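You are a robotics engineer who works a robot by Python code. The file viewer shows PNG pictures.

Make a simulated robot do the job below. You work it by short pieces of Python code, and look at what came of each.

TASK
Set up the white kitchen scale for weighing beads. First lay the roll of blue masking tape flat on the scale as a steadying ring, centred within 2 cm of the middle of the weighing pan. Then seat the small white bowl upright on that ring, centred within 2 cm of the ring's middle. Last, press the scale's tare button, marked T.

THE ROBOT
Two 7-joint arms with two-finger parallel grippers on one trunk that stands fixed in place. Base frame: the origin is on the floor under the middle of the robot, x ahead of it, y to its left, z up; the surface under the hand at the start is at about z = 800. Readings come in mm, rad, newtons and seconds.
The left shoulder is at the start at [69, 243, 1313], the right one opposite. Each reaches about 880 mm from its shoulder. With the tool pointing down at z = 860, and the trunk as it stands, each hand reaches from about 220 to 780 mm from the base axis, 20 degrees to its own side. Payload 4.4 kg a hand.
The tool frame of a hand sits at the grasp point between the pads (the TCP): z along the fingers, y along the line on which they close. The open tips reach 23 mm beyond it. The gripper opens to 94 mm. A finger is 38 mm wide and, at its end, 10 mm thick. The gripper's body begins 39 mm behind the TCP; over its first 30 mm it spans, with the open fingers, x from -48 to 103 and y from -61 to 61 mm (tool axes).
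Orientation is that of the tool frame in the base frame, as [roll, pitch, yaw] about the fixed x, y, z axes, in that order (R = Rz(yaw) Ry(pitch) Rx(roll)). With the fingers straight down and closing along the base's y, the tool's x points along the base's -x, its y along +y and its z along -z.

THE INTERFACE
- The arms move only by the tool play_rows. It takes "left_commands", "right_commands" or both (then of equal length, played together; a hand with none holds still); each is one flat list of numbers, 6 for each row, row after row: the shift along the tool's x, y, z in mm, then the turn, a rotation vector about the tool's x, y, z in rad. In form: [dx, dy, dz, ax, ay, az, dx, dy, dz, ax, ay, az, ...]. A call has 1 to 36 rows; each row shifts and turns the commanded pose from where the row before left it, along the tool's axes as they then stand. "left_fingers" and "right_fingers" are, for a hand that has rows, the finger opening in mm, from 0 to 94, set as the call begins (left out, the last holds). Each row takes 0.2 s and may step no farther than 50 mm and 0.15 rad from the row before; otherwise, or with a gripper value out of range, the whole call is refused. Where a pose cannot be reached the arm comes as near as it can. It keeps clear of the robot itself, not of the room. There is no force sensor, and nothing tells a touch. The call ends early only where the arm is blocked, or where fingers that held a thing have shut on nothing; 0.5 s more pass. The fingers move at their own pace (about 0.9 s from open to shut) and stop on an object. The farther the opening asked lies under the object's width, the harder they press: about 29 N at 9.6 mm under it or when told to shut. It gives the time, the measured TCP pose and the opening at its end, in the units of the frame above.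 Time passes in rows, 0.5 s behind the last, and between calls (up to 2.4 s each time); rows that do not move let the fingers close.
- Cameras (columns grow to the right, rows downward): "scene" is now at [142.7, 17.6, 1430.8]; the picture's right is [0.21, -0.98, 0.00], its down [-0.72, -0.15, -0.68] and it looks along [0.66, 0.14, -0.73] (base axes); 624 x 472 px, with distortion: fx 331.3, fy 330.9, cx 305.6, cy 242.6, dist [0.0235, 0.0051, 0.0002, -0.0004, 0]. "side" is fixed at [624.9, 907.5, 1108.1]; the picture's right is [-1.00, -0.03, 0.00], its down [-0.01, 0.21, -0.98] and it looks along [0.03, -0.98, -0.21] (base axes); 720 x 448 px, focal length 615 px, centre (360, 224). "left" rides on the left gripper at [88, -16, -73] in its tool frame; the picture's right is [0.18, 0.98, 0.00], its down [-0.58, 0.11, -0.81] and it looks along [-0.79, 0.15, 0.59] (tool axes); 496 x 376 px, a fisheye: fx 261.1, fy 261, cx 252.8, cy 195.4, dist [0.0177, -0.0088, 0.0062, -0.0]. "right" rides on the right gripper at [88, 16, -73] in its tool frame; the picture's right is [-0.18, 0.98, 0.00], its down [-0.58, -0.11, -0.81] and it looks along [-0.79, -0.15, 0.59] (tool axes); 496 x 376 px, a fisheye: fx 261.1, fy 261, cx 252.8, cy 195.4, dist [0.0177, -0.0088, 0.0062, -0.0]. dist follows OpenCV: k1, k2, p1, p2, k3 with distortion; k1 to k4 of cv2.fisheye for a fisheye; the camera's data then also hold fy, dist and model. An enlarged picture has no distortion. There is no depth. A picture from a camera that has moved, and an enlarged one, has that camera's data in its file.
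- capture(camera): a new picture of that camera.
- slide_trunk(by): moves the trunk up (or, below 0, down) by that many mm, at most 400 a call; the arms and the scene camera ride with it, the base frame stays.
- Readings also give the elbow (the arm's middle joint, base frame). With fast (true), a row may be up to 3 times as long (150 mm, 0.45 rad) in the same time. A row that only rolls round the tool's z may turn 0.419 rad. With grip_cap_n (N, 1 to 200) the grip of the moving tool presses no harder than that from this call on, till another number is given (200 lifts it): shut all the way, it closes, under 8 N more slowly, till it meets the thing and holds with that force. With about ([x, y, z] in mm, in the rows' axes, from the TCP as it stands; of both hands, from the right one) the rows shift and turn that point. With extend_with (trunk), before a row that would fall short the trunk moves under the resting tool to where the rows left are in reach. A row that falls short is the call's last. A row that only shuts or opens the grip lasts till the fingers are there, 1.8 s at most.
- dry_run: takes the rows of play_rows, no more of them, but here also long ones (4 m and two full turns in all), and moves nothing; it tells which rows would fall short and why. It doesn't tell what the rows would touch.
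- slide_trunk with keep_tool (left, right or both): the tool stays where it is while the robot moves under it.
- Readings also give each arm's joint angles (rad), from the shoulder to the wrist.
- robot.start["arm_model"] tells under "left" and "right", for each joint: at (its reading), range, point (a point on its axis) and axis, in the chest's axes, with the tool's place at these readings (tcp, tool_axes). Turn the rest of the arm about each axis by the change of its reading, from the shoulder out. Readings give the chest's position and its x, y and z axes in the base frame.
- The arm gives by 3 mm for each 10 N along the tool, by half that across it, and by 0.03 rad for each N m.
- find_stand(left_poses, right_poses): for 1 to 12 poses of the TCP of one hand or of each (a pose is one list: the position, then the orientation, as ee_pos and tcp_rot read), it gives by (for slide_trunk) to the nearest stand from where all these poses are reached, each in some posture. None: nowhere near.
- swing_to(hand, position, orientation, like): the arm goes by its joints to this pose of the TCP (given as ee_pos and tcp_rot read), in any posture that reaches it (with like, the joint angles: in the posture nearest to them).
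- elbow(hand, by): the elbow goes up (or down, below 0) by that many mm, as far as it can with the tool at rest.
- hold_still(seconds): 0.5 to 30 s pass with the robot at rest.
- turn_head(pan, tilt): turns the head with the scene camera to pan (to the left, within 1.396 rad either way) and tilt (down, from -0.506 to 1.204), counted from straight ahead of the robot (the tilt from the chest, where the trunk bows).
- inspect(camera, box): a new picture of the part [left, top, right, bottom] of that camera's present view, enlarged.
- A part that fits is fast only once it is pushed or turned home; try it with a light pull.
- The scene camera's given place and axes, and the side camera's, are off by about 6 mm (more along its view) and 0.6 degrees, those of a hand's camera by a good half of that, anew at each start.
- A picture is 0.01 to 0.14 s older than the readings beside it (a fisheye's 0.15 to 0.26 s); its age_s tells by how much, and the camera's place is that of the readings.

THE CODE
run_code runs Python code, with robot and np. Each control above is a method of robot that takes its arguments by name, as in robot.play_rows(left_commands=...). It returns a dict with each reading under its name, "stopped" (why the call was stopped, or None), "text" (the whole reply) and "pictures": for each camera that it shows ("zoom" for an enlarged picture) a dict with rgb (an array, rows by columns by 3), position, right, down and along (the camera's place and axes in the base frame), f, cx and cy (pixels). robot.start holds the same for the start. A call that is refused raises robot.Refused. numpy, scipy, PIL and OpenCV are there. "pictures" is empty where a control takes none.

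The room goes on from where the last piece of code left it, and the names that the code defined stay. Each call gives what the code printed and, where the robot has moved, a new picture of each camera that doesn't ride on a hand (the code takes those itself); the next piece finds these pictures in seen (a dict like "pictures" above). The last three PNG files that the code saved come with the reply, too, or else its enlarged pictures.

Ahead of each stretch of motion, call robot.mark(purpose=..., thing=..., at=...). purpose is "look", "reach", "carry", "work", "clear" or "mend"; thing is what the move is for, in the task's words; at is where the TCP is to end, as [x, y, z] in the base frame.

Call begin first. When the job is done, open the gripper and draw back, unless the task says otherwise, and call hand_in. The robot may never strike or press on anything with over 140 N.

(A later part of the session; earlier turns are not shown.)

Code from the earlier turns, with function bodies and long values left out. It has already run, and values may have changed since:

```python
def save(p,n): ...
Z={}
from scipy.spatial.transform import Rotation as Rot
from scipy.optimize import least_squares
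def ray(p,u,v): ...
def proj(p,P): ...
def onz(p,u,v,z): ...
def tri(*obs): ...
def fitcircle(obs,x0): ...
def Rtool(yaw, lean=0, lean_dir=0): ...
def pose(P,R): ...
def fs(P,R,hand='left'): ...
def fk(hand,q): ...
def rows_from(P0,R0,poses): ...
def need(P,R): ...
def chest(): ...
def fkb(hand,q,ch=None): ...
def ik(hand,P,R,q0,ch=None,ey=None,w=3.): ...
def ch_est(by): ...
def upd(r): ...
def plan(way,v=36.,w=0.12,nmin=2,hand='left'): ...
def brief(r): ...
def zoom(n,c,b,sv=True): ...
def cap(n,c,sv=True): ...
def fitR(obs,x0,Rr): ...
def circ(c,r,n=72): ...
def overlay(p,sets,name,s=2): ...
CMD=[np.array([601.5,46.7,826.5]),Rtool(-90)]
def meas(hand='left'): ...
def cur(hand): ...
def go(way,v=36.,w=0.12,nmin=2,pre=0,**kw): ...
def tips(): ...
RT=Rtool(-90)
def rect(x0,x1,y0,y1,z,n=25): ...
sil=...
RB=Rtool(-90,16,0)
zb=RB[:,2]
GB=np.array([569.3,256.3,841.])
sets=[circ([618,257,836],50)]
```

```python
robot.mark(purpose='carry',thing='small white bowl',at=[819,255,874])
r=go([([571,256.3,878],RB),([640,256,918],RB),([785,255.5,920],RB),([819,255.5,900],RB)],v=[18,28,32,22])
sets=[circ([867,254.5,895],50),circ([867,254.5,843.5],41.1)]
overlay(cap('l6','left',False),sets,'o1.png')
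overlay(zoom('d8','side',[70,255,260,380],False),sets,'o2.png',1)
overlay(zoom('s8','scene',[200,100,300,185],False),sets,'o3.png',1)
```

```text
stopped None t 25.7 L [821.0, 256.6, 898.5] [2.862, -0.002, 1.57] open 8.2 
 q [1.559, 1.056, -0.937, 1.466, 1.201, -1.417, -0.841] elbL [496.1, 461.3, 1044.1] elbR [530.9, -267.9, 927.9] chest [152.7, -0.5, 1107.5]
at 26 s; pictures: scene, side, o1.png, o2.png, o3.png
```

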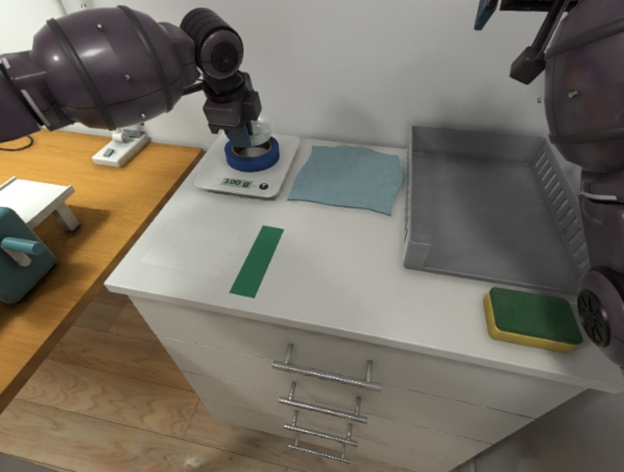

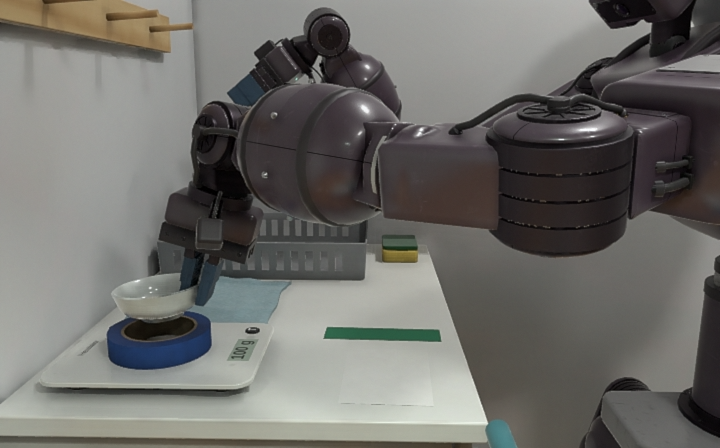

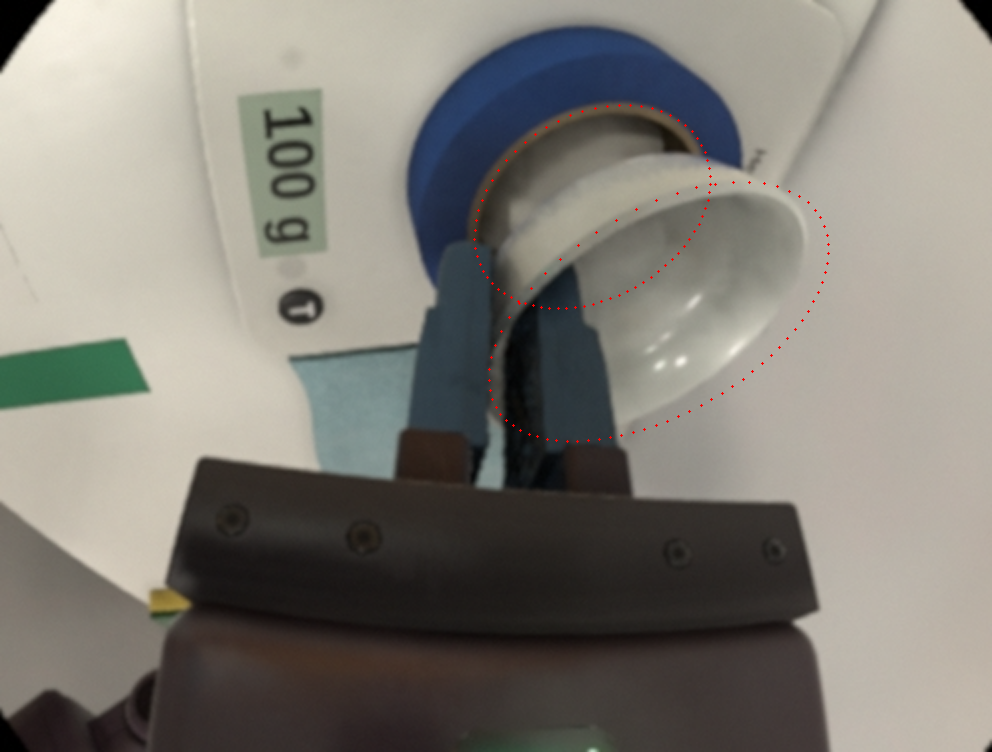

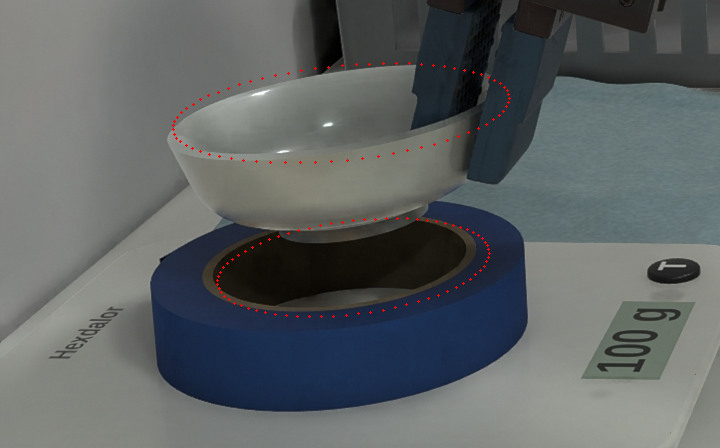

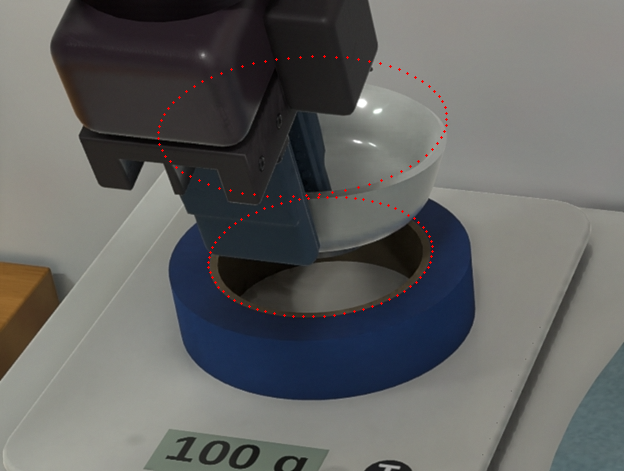

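```python
obs=[(Z['d8'],np.array([(168,139),(186,118),(240,93),(300,77),(360,68),(410,64),(200,157),(260,159),(330,153),(400,138),(460,117)])+[13,6]),
(Z['s8'],np.array([(365,85),(410,94),(437,112),(446,135),(432,162),(390,185),(340,197)])+[.5,-1]),
(Z['l6'],(np.array([(808,240),(790,202),(740,186),(680,191),(620,214),(560,258),(515,312),(790,300),(740,355),(680,400),(625,426)])+[9,0])/2)]
def fit5(obs,x0,Rr=50.2):
    def res(q):
        n=np.array([q[3],q[4],1.]);n/=np.linalg.norm(n);out=[]
        Rm=Rot.align_vectors([n],[[0,0,1]])[0].as_matrix()
        C=circ([0,0,0],Rr,1440)@Rm.T+q[:3]
        for p,pts in obs:
            for u,v in pts:
                o,d=ray(p,u,v);X=o+d*((q[:3]-o)@n)/(d@n)
                out.append(np.sign(np.linalg.norm(X-q[:3])-Rr)*np.linalg.norm(np.cross(C-o,d),axis=1).min())
        return out
    s=least_squares(res,x0,diff_step=None,x_scale=[1,1,1,.02,.02]);return s.x,np.round(s.fun,1)
for sub in (obs,obs[:2],obs[1:],obs[::2]):
    q,e=fit5(sub,[867,254,892,.05,0]);print(q,np.degrees(q[3:]),e)
qb,_=fit5(obs,[867,254,892,.05,0])
n=np.array([qb[3],qb[4],1.]);n/=np.linalg.norm(n);Rm=Rot.align_vectors([n],[[0,0,1]])[0].as_matrix()
sets=[circ([0,0,0],50.2)@Rm.T+qb[:3]]
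overlay(Z['s8'],sets,'o3.png',1);save(Z['d8'],'d8.png')
```

```text
[865.082 253.555 893.23    0.078  -0.025] [ 4.484 -1.435] [ 0.1 -0.7 -0.2  0.1 -0.1 -0.1  0.5  0.2  0.3 -0.1 -0.5 -2.3 -0.7 -0.7 -0.7  0.3  0.8  1.2  0.7 -0.1 -0.5  0.2  0.5 -0.2 -1.5  1.5  0.9  1.5  1.4]
[864.46  253.549 892.968   0.085  -0.025] [ 4.883 -1.442] [ 0.6  0.2  0.6  0.6  0.3  0.2  0.2 -0.1  0.1 -0.3 -0.7 -1.4  0.1 -0.1 -0.6  0.   0.5  1. ]
[863.984 253.696 893.987   0.072  -0.034] [ 4.144 -1.954] [-2.6 -0.7 -0.3 -0.3  0.4  0.6  1.   0.5  0.2 -0.1  0.6  0.7 -0.2 -1.8  1.1  0.6  1.3  1.3]
[865.996 253.245 893.194   0.077  -0.019] [ 4.408 -1.07 ] [-0.6 -1.2 -0.7 -0.5 -0.6 -0.4  0.3  0.   0.2 -0.1 -0.3  0.4 -0.2 -0.4  0.4  0.8  0.3 -0.9  1.1  0.4  0.9  0.9]
at 26 s; pictures: o3.png, d8.png
```

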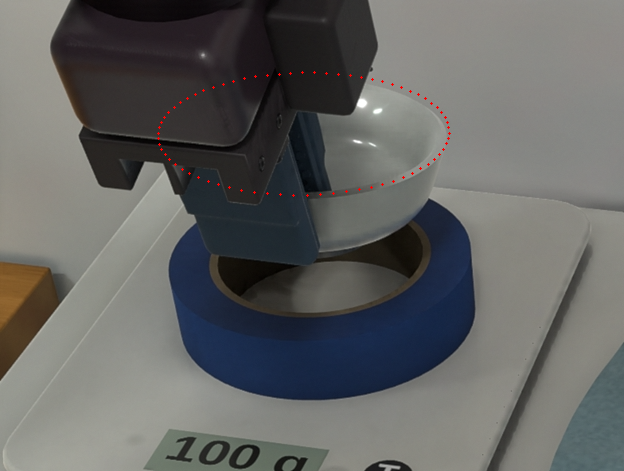

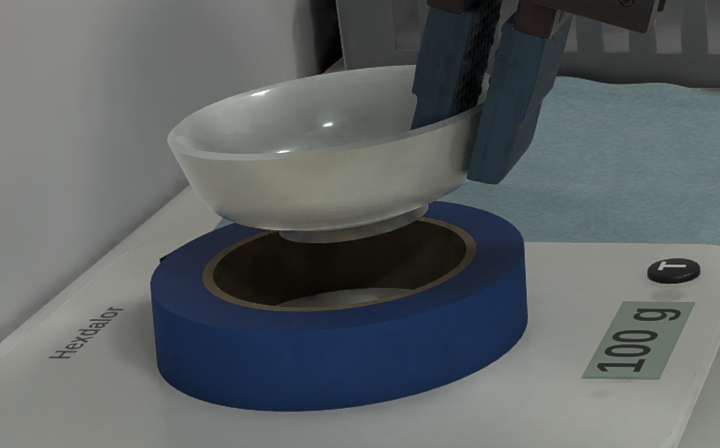

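```python
Rc=Rot.from_rotvec(-0.85*Rot.from_matrix(Rm).as_rotvec()).as_matrix()
Pm,_=meas()
Pt=np.array([867,254.5,869.3])+Rc@(Pm-qb[:3])
Pc=Pt+(CMD[0]-Pm);RS=Rc@RB
print(Pt,Pc)
robot.mark(purpose='carry',thing='small white bowl',at=Pt.round(1).tolist())
r=go([(Pc,RS)],v=8)
zoom('d9','side',[70,265,270,390]);zoom('s9','scene',[200,110,305,200]);cap('l7','left')
```

```text
[822.668 257.625 871.569] [820.668 256.525 873.069]
stopped None t 27.2 L [822.8, 255.6, 871.8] [2.796, 0.022, 1.568] open 8.2 
 q [1.499, 1.054, -0.934, 1.487, 1.138, -1.314, -0.817] elbL [486.2, 465.9, 1025.1] elbR [530.6, -268.7, 927.5] chest [152.9, -0.6, 1107.4]
at 27 s; pictures: scene, side, d9.png, s9.png, l7.png
```

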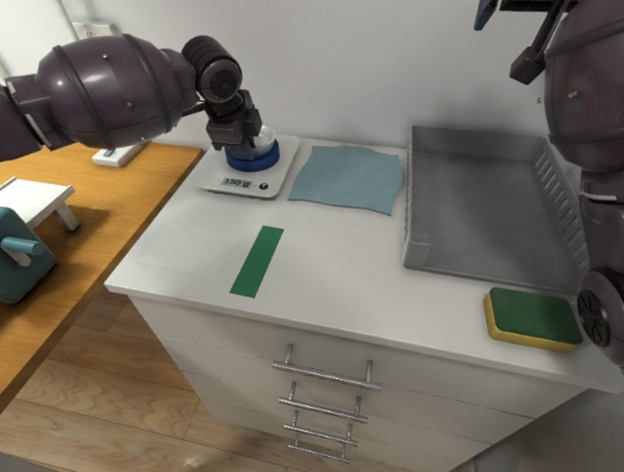

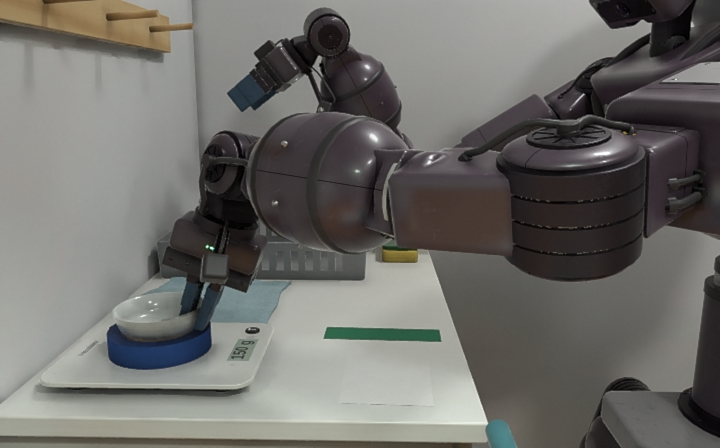

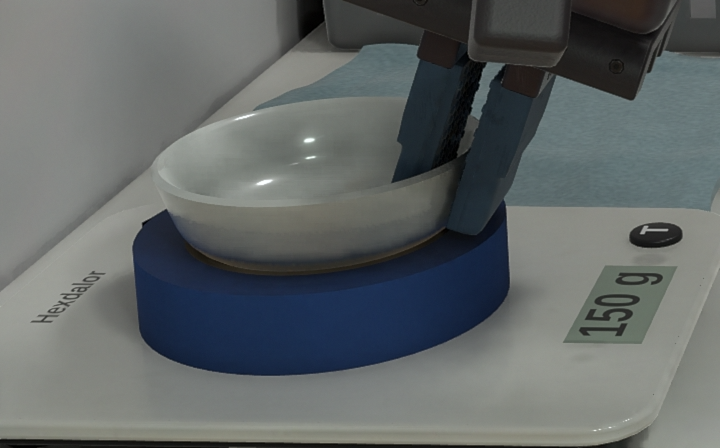

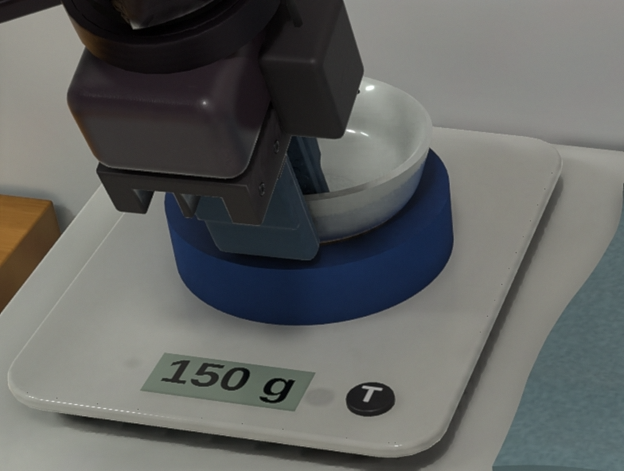

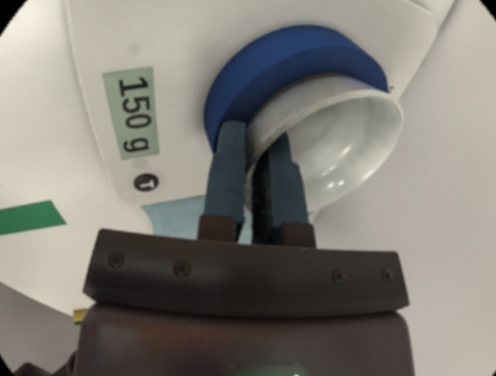

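```python
Pup=CMD[0]-36*RS[:,2]
robot.mark(purpose='clear',thing='small white bowl',at=Pup.round(1).tolist())
r=brief(robot.play_rows(left_commands=[0.]*6,left_fingers=22))
r=go([(Pup,RS)],v=18)
robot.mark(purpose='reach',thing="scale's tare button, marked T",at=[773,202,856])
r=go([([783,216,895],Rtool(-90,6,0)),([772.5,202,857],RT)],v=[24,18],left_fingers=0)
zoom('d10','side',[200,285,320,360]);zoom('s10','scene',[200,115,310,210]);cap('l8','left')
```

```text
stopped None t 28.0 L [822.8, 255.5, 871.7] [2.796, 0.022, 1.568] open 22.2 
 q [1.499, 1.054, -0.934, 1.487, 1.138, -1.312, -0.815] elbL [486.2, 465.9, 1025.1] elbR [530.6, -268.7, 927.5] chest [152.8, -0.6, 1107.4]
stopped None t 29.1 L [810.1, 257.3, 904.8] [2.796, 0.022, 1.568] open 22.2 
 q [1.529, 1.105, -0.927, 1.557, 1.178, -1.36, -0.789] elbL [484.6, 475.3, 1044.6] elbR [530.6, -268.7, 927.5] chest [152.7, -0.6, 1107.6]
stopped None t 30.7 L [774.6, 202.7, 856.3] [-3.141, 0.005, 1.562] open 0.0 
 q [1.555, 0.946, -0.981, 1.445, 1.333, -1.587, -0.777] elbL [509.4, 429.0, 1019.6] elbR [525.8, -267.0, 926.8] chest [152.5, -0.7, 1107.8]
at 31 s; pictures: scene, side, d10.png, s10.png, l8.png
```

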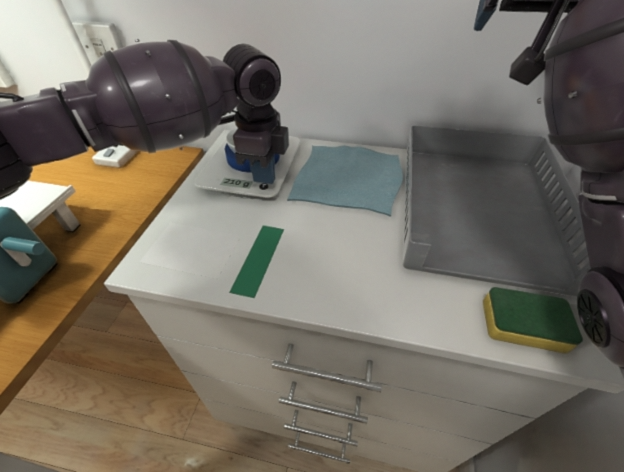

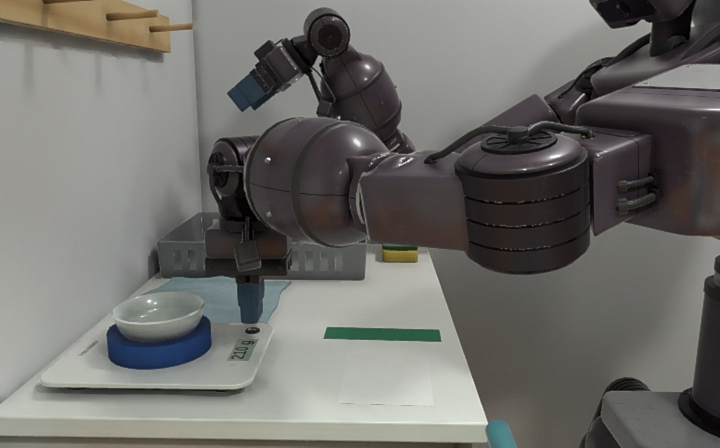

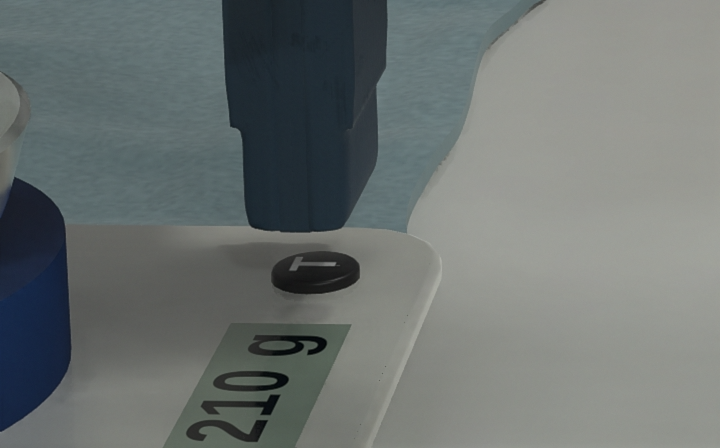

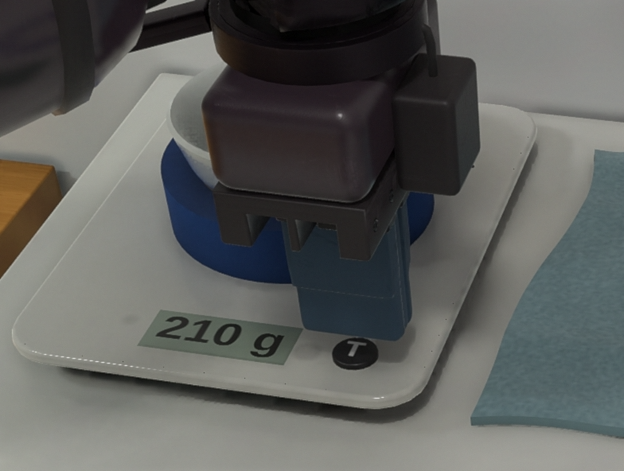

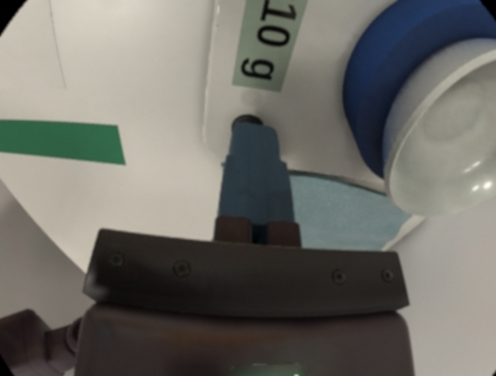

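```python
def ony(p,u,v,y):
    o,d=ray(p,u,v);return o+d*(y-o[1])/d[1]
def onx(p,u,v,x):
    o,d=ray(p,u,v);return o+d*(x-o[0])/d[0]
print('tip',ony(Z['d10'],296,231,219.7),'button top',ony(Z['d10'],316,266,202),'button near edge top/bottom',ony(Z['d10'],310,281,211),ony(Z['d10'],310,294,211))
print('scene tip',onx(Z['s10'],350,335,766),'button',onx(Z['s10'],356,350,773))
overlay(zoom('d11','side',[90,275,235,380],False),[circ([870.5,252,869],50.2),circ([870.5,252,844],56)],'o1.png',1)
```

```text
tip [776.401 219.7   836.995] button top [776.465 202.    822.451] button near edge top/bottom [775.874 211.    822.85 ] [775.979 211.    820.045]
scene tip [766.    200.501 833.849] button [773.    201.504 821.474]
at 31 s; pictures: o1.png
```

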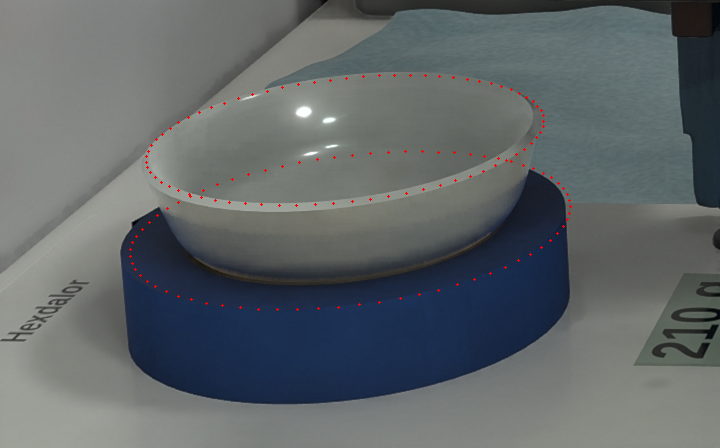

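```python
robot.mark(purpose='work',thing="scale's tare button, marked T",at=[773,202,839.8])
r=go([([772.5,202,839.8],RT)],v=7)
zoom('d12','side',[200,295,320,370]);zoom('s12','scene',[215,150,295,210])
```

```text
stopped None t 32.0 L [772.5, 201.1, 841.9] [3.141, 0.005, 1.562] open 0.0 
 q [1.534, 0.935, -0.988, 1.438, 1.316, -1.564, -0.78] elbL [510.3, 430.9, 1012.7] elbR [525.6, -269.1, 925.2] chest [152.4, -0.4, 1108.2]
at 32 s; pictures: scene, side, d12.png, s12.png
```

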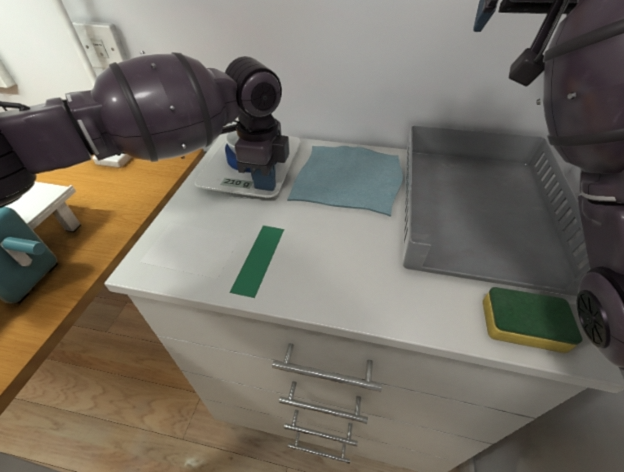

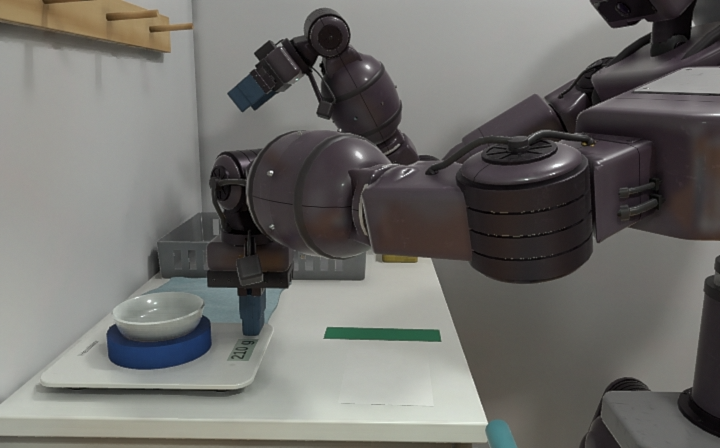

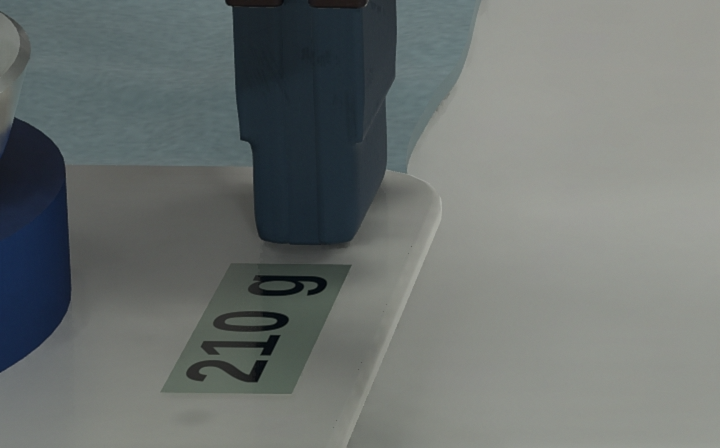

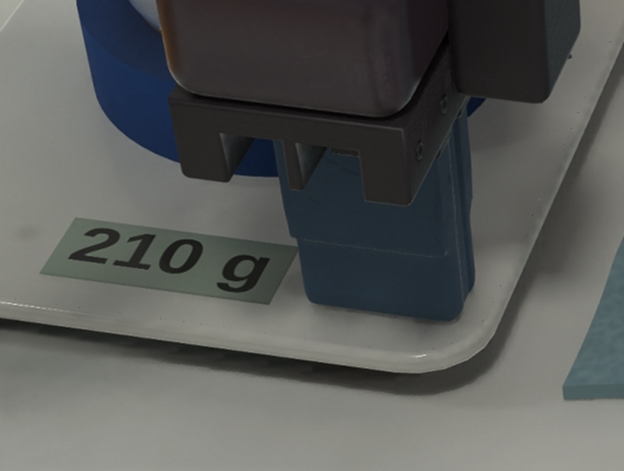

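```python
print('tip',ony(Z['d12'],305,244,218.1))
robot.mark(purpose='work',thing="scale's tare button, marked T",at=[772.5,202,838])
r=go([([772.5,202,838.0],RT)],v=7,nmin=1)
zoom('d13','side',[200,295,320,370])
```

```text
tip [775.527 218.1   820.895]
stopped None t 32.6 L [772.5, 201.1, 841.9] [3.141, 0.003, 1.562] open 0.0 
 q [1.536, 0.934, -0.988, 1.436, 1.314, -1.566, -0.78] elbL [509.8, 427.3, 1013.3] elbR [525.6, -269.1, 925.2] chest [152.2, -0.2, 1108.1]
at 33 s; pictures: scene, side, d13.png
```

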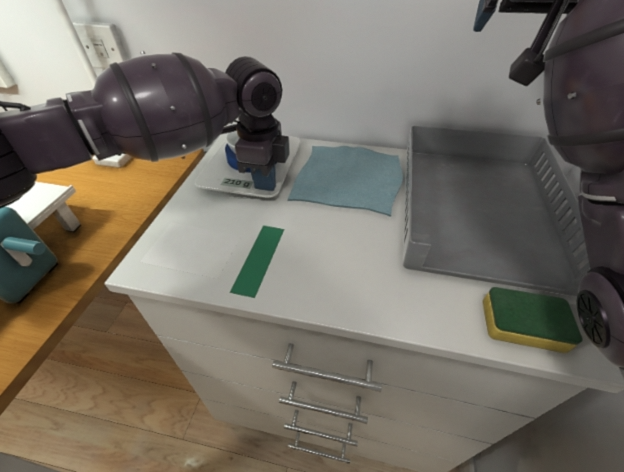

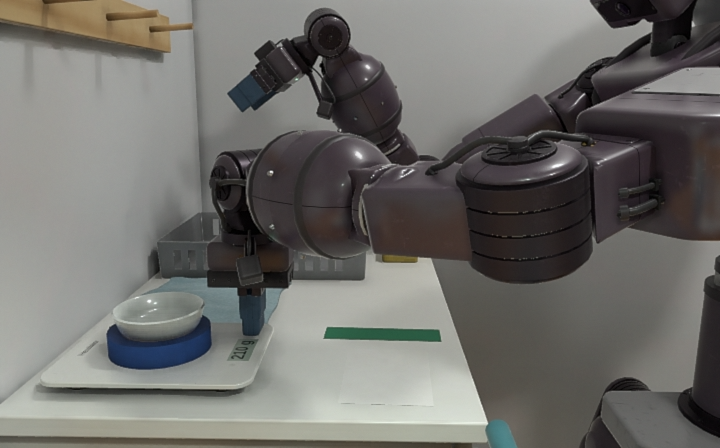

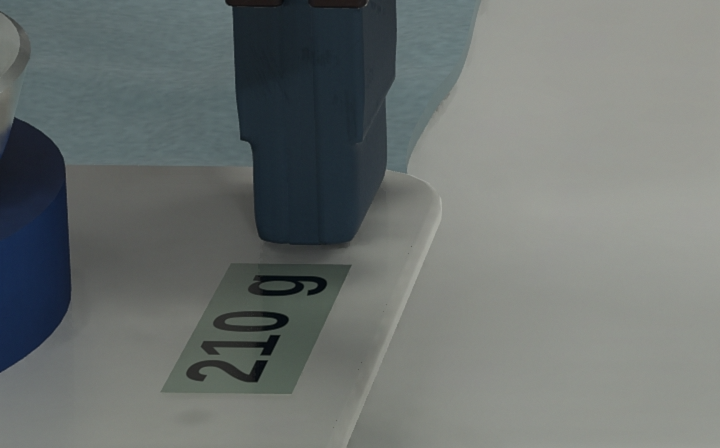

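```python
robot.mark(purpose='clear',thing="scale's tare button, marked T",at=[770,202,885])
r=go([([772.5,202,860],RT),([770,202,885],RT)],v=20)
zoom('d14','side',[90,275,290,400]);zoom('s14','scene',[200,125,305,210])
```

```text
stopped None t 33.9 L [771.2, 203.1, 885.5] [-3.141, 0.005, 1.562] open 0.0 
 q [1.59, 0.972, -0.976, 1.48, 1.368, -1.62, -0.757] elbL [512.7, 432.9, 1033.7] elbR [530.0, -268.6, 929.0] chest [154.2, -0.3, 1108.2]
at 34 s; pictures: scene, side, d14.png, s14.png
```

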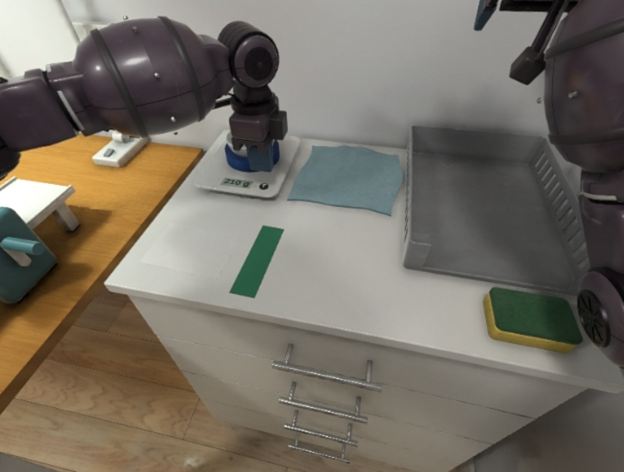

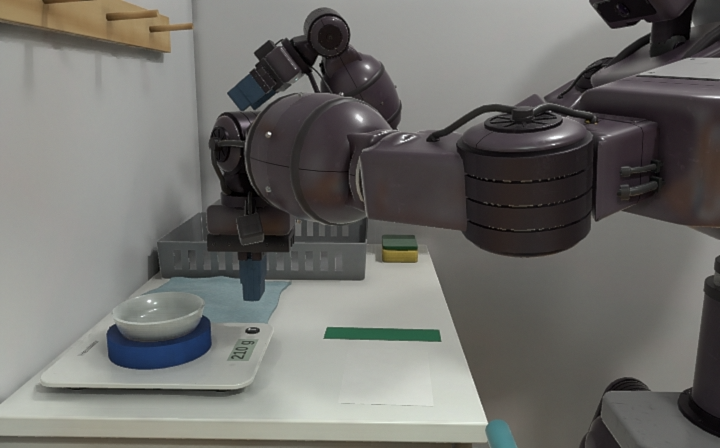

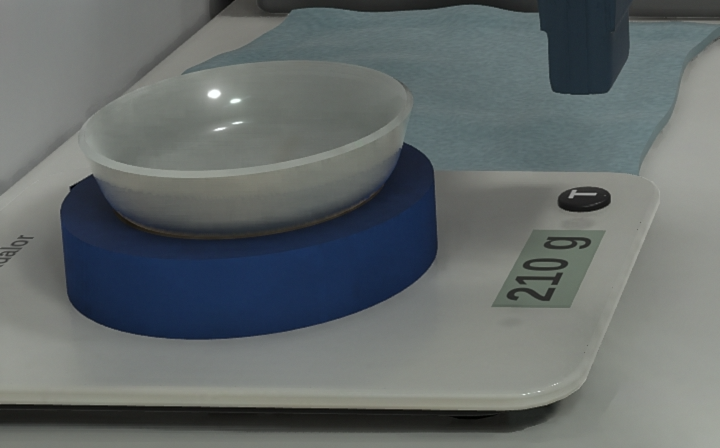

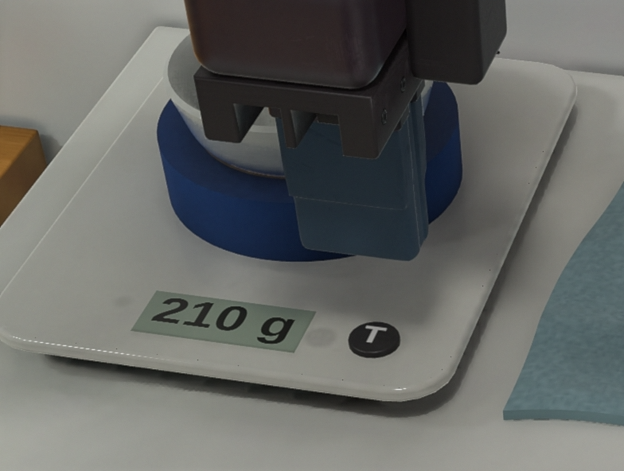

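```python
r=brief(robot.hold_still(seconds=2))
zoom('d15','side',[200,295,320,370]);zoom('l15','left',[170,20,330,140])
```

```text
stopped None t 35.9 L [771.6, 202.9, 885.5] [-3.141, 0.005, 1.562] open 0.0 
 q [1.59, 0.972, -0.976, 1.478, 1.368, -1.621, -0.759] elbL [513.2, 435.7, 1037.6] elbR [525.2, -269.9, 926.2] chest [154.2, -0.3, 1108.2]
at 36 s; pictures: scene, side, d15.png, l15.png
```

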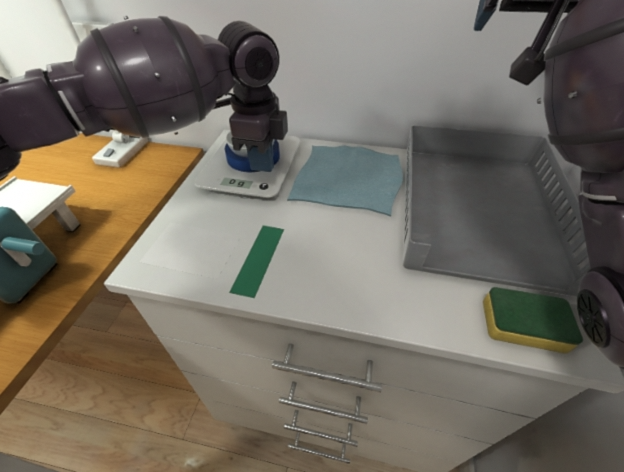

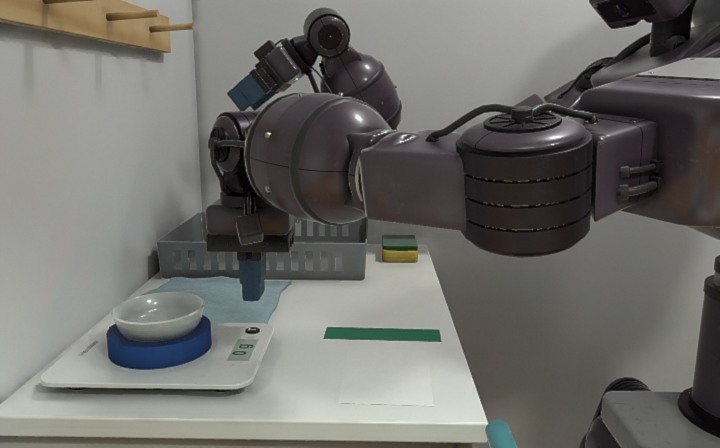

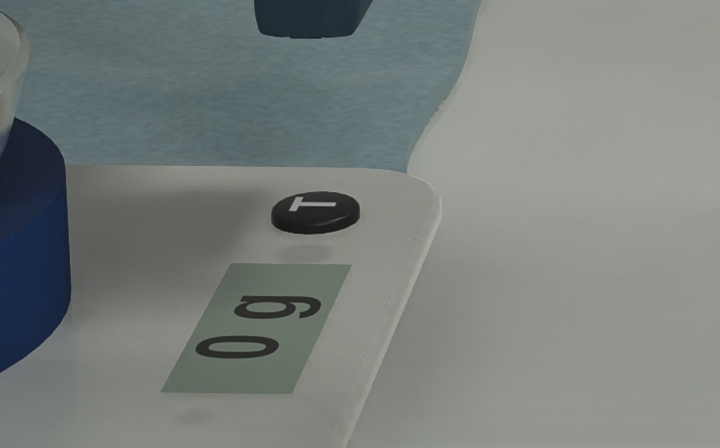

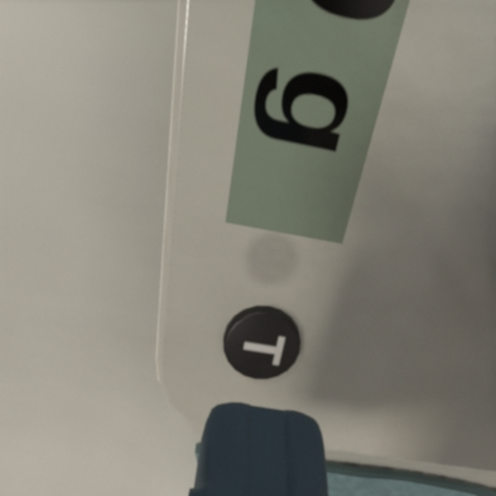

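```python
robot.mark(purpose='clear',thing='white kitchen scale',at=[625,300,965])
r=go([([730,215,925],RT),([625,300,965],RT)],v=[28,34],left_fingers=94)
sets=[circ([867,254.5,868],50.2),circ([867,254.5,843.5],56),rect(748,969,171,338,818.5)]
overlay(zoom('s16','scene',[185,110,310,205],False),sets,'o1.png',1)
zoom('d16','side',[30,270,290,420]);zoom('d17','side',[300,180,480,420])
```

```text
stopped None t 38.2 L [628.1, 302.8, 964.5] [-3.141, 0.006, 1.562] open 94.0 
 q [1.421, 1.459, -0.799, 2.03, 1.602, -1.625, -0.651] elbL [393.7, 559.2, 1104.4] elbR [525.2, -269.9, 926.2] chest [154.1, -0.2, 1108.3]
at 38 s; pictures: scene, side, o1.png, d16.png, d17.png
```

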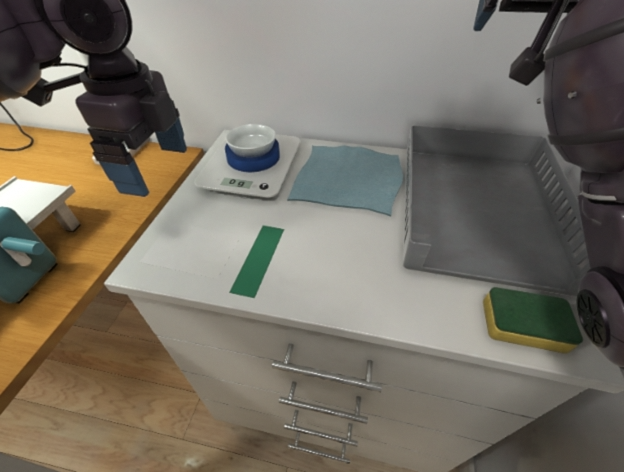

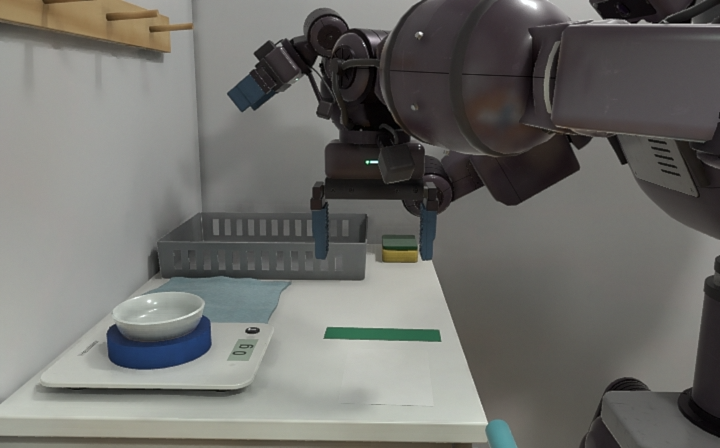

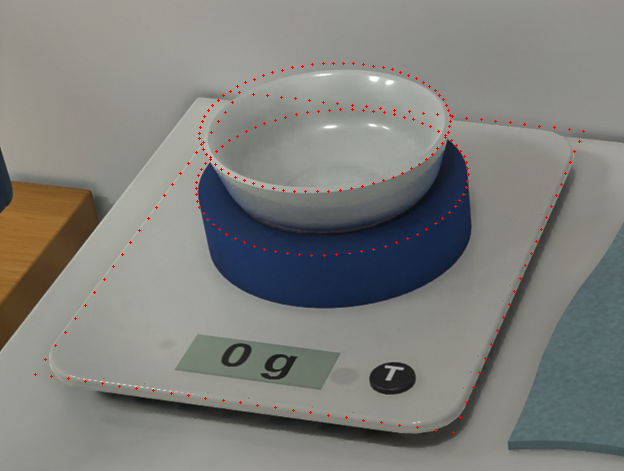

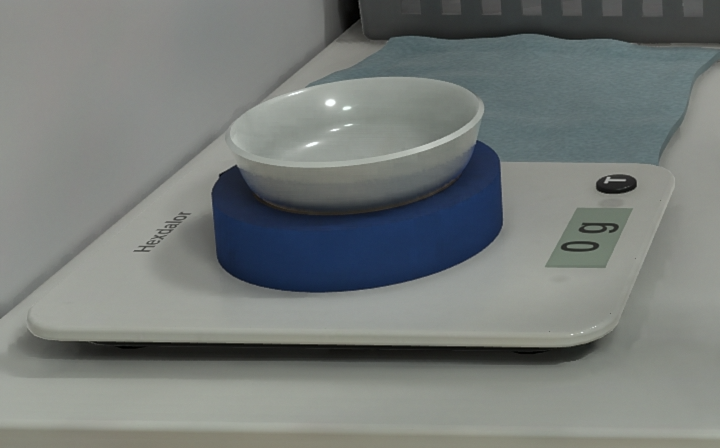

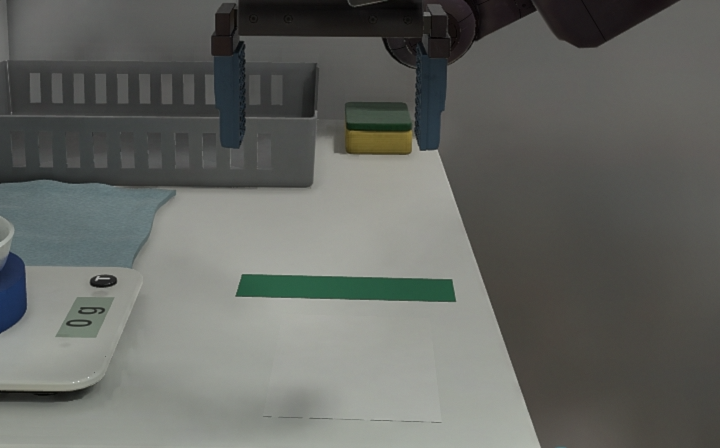

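Request:
hand_in()

```text
Handed in.
```

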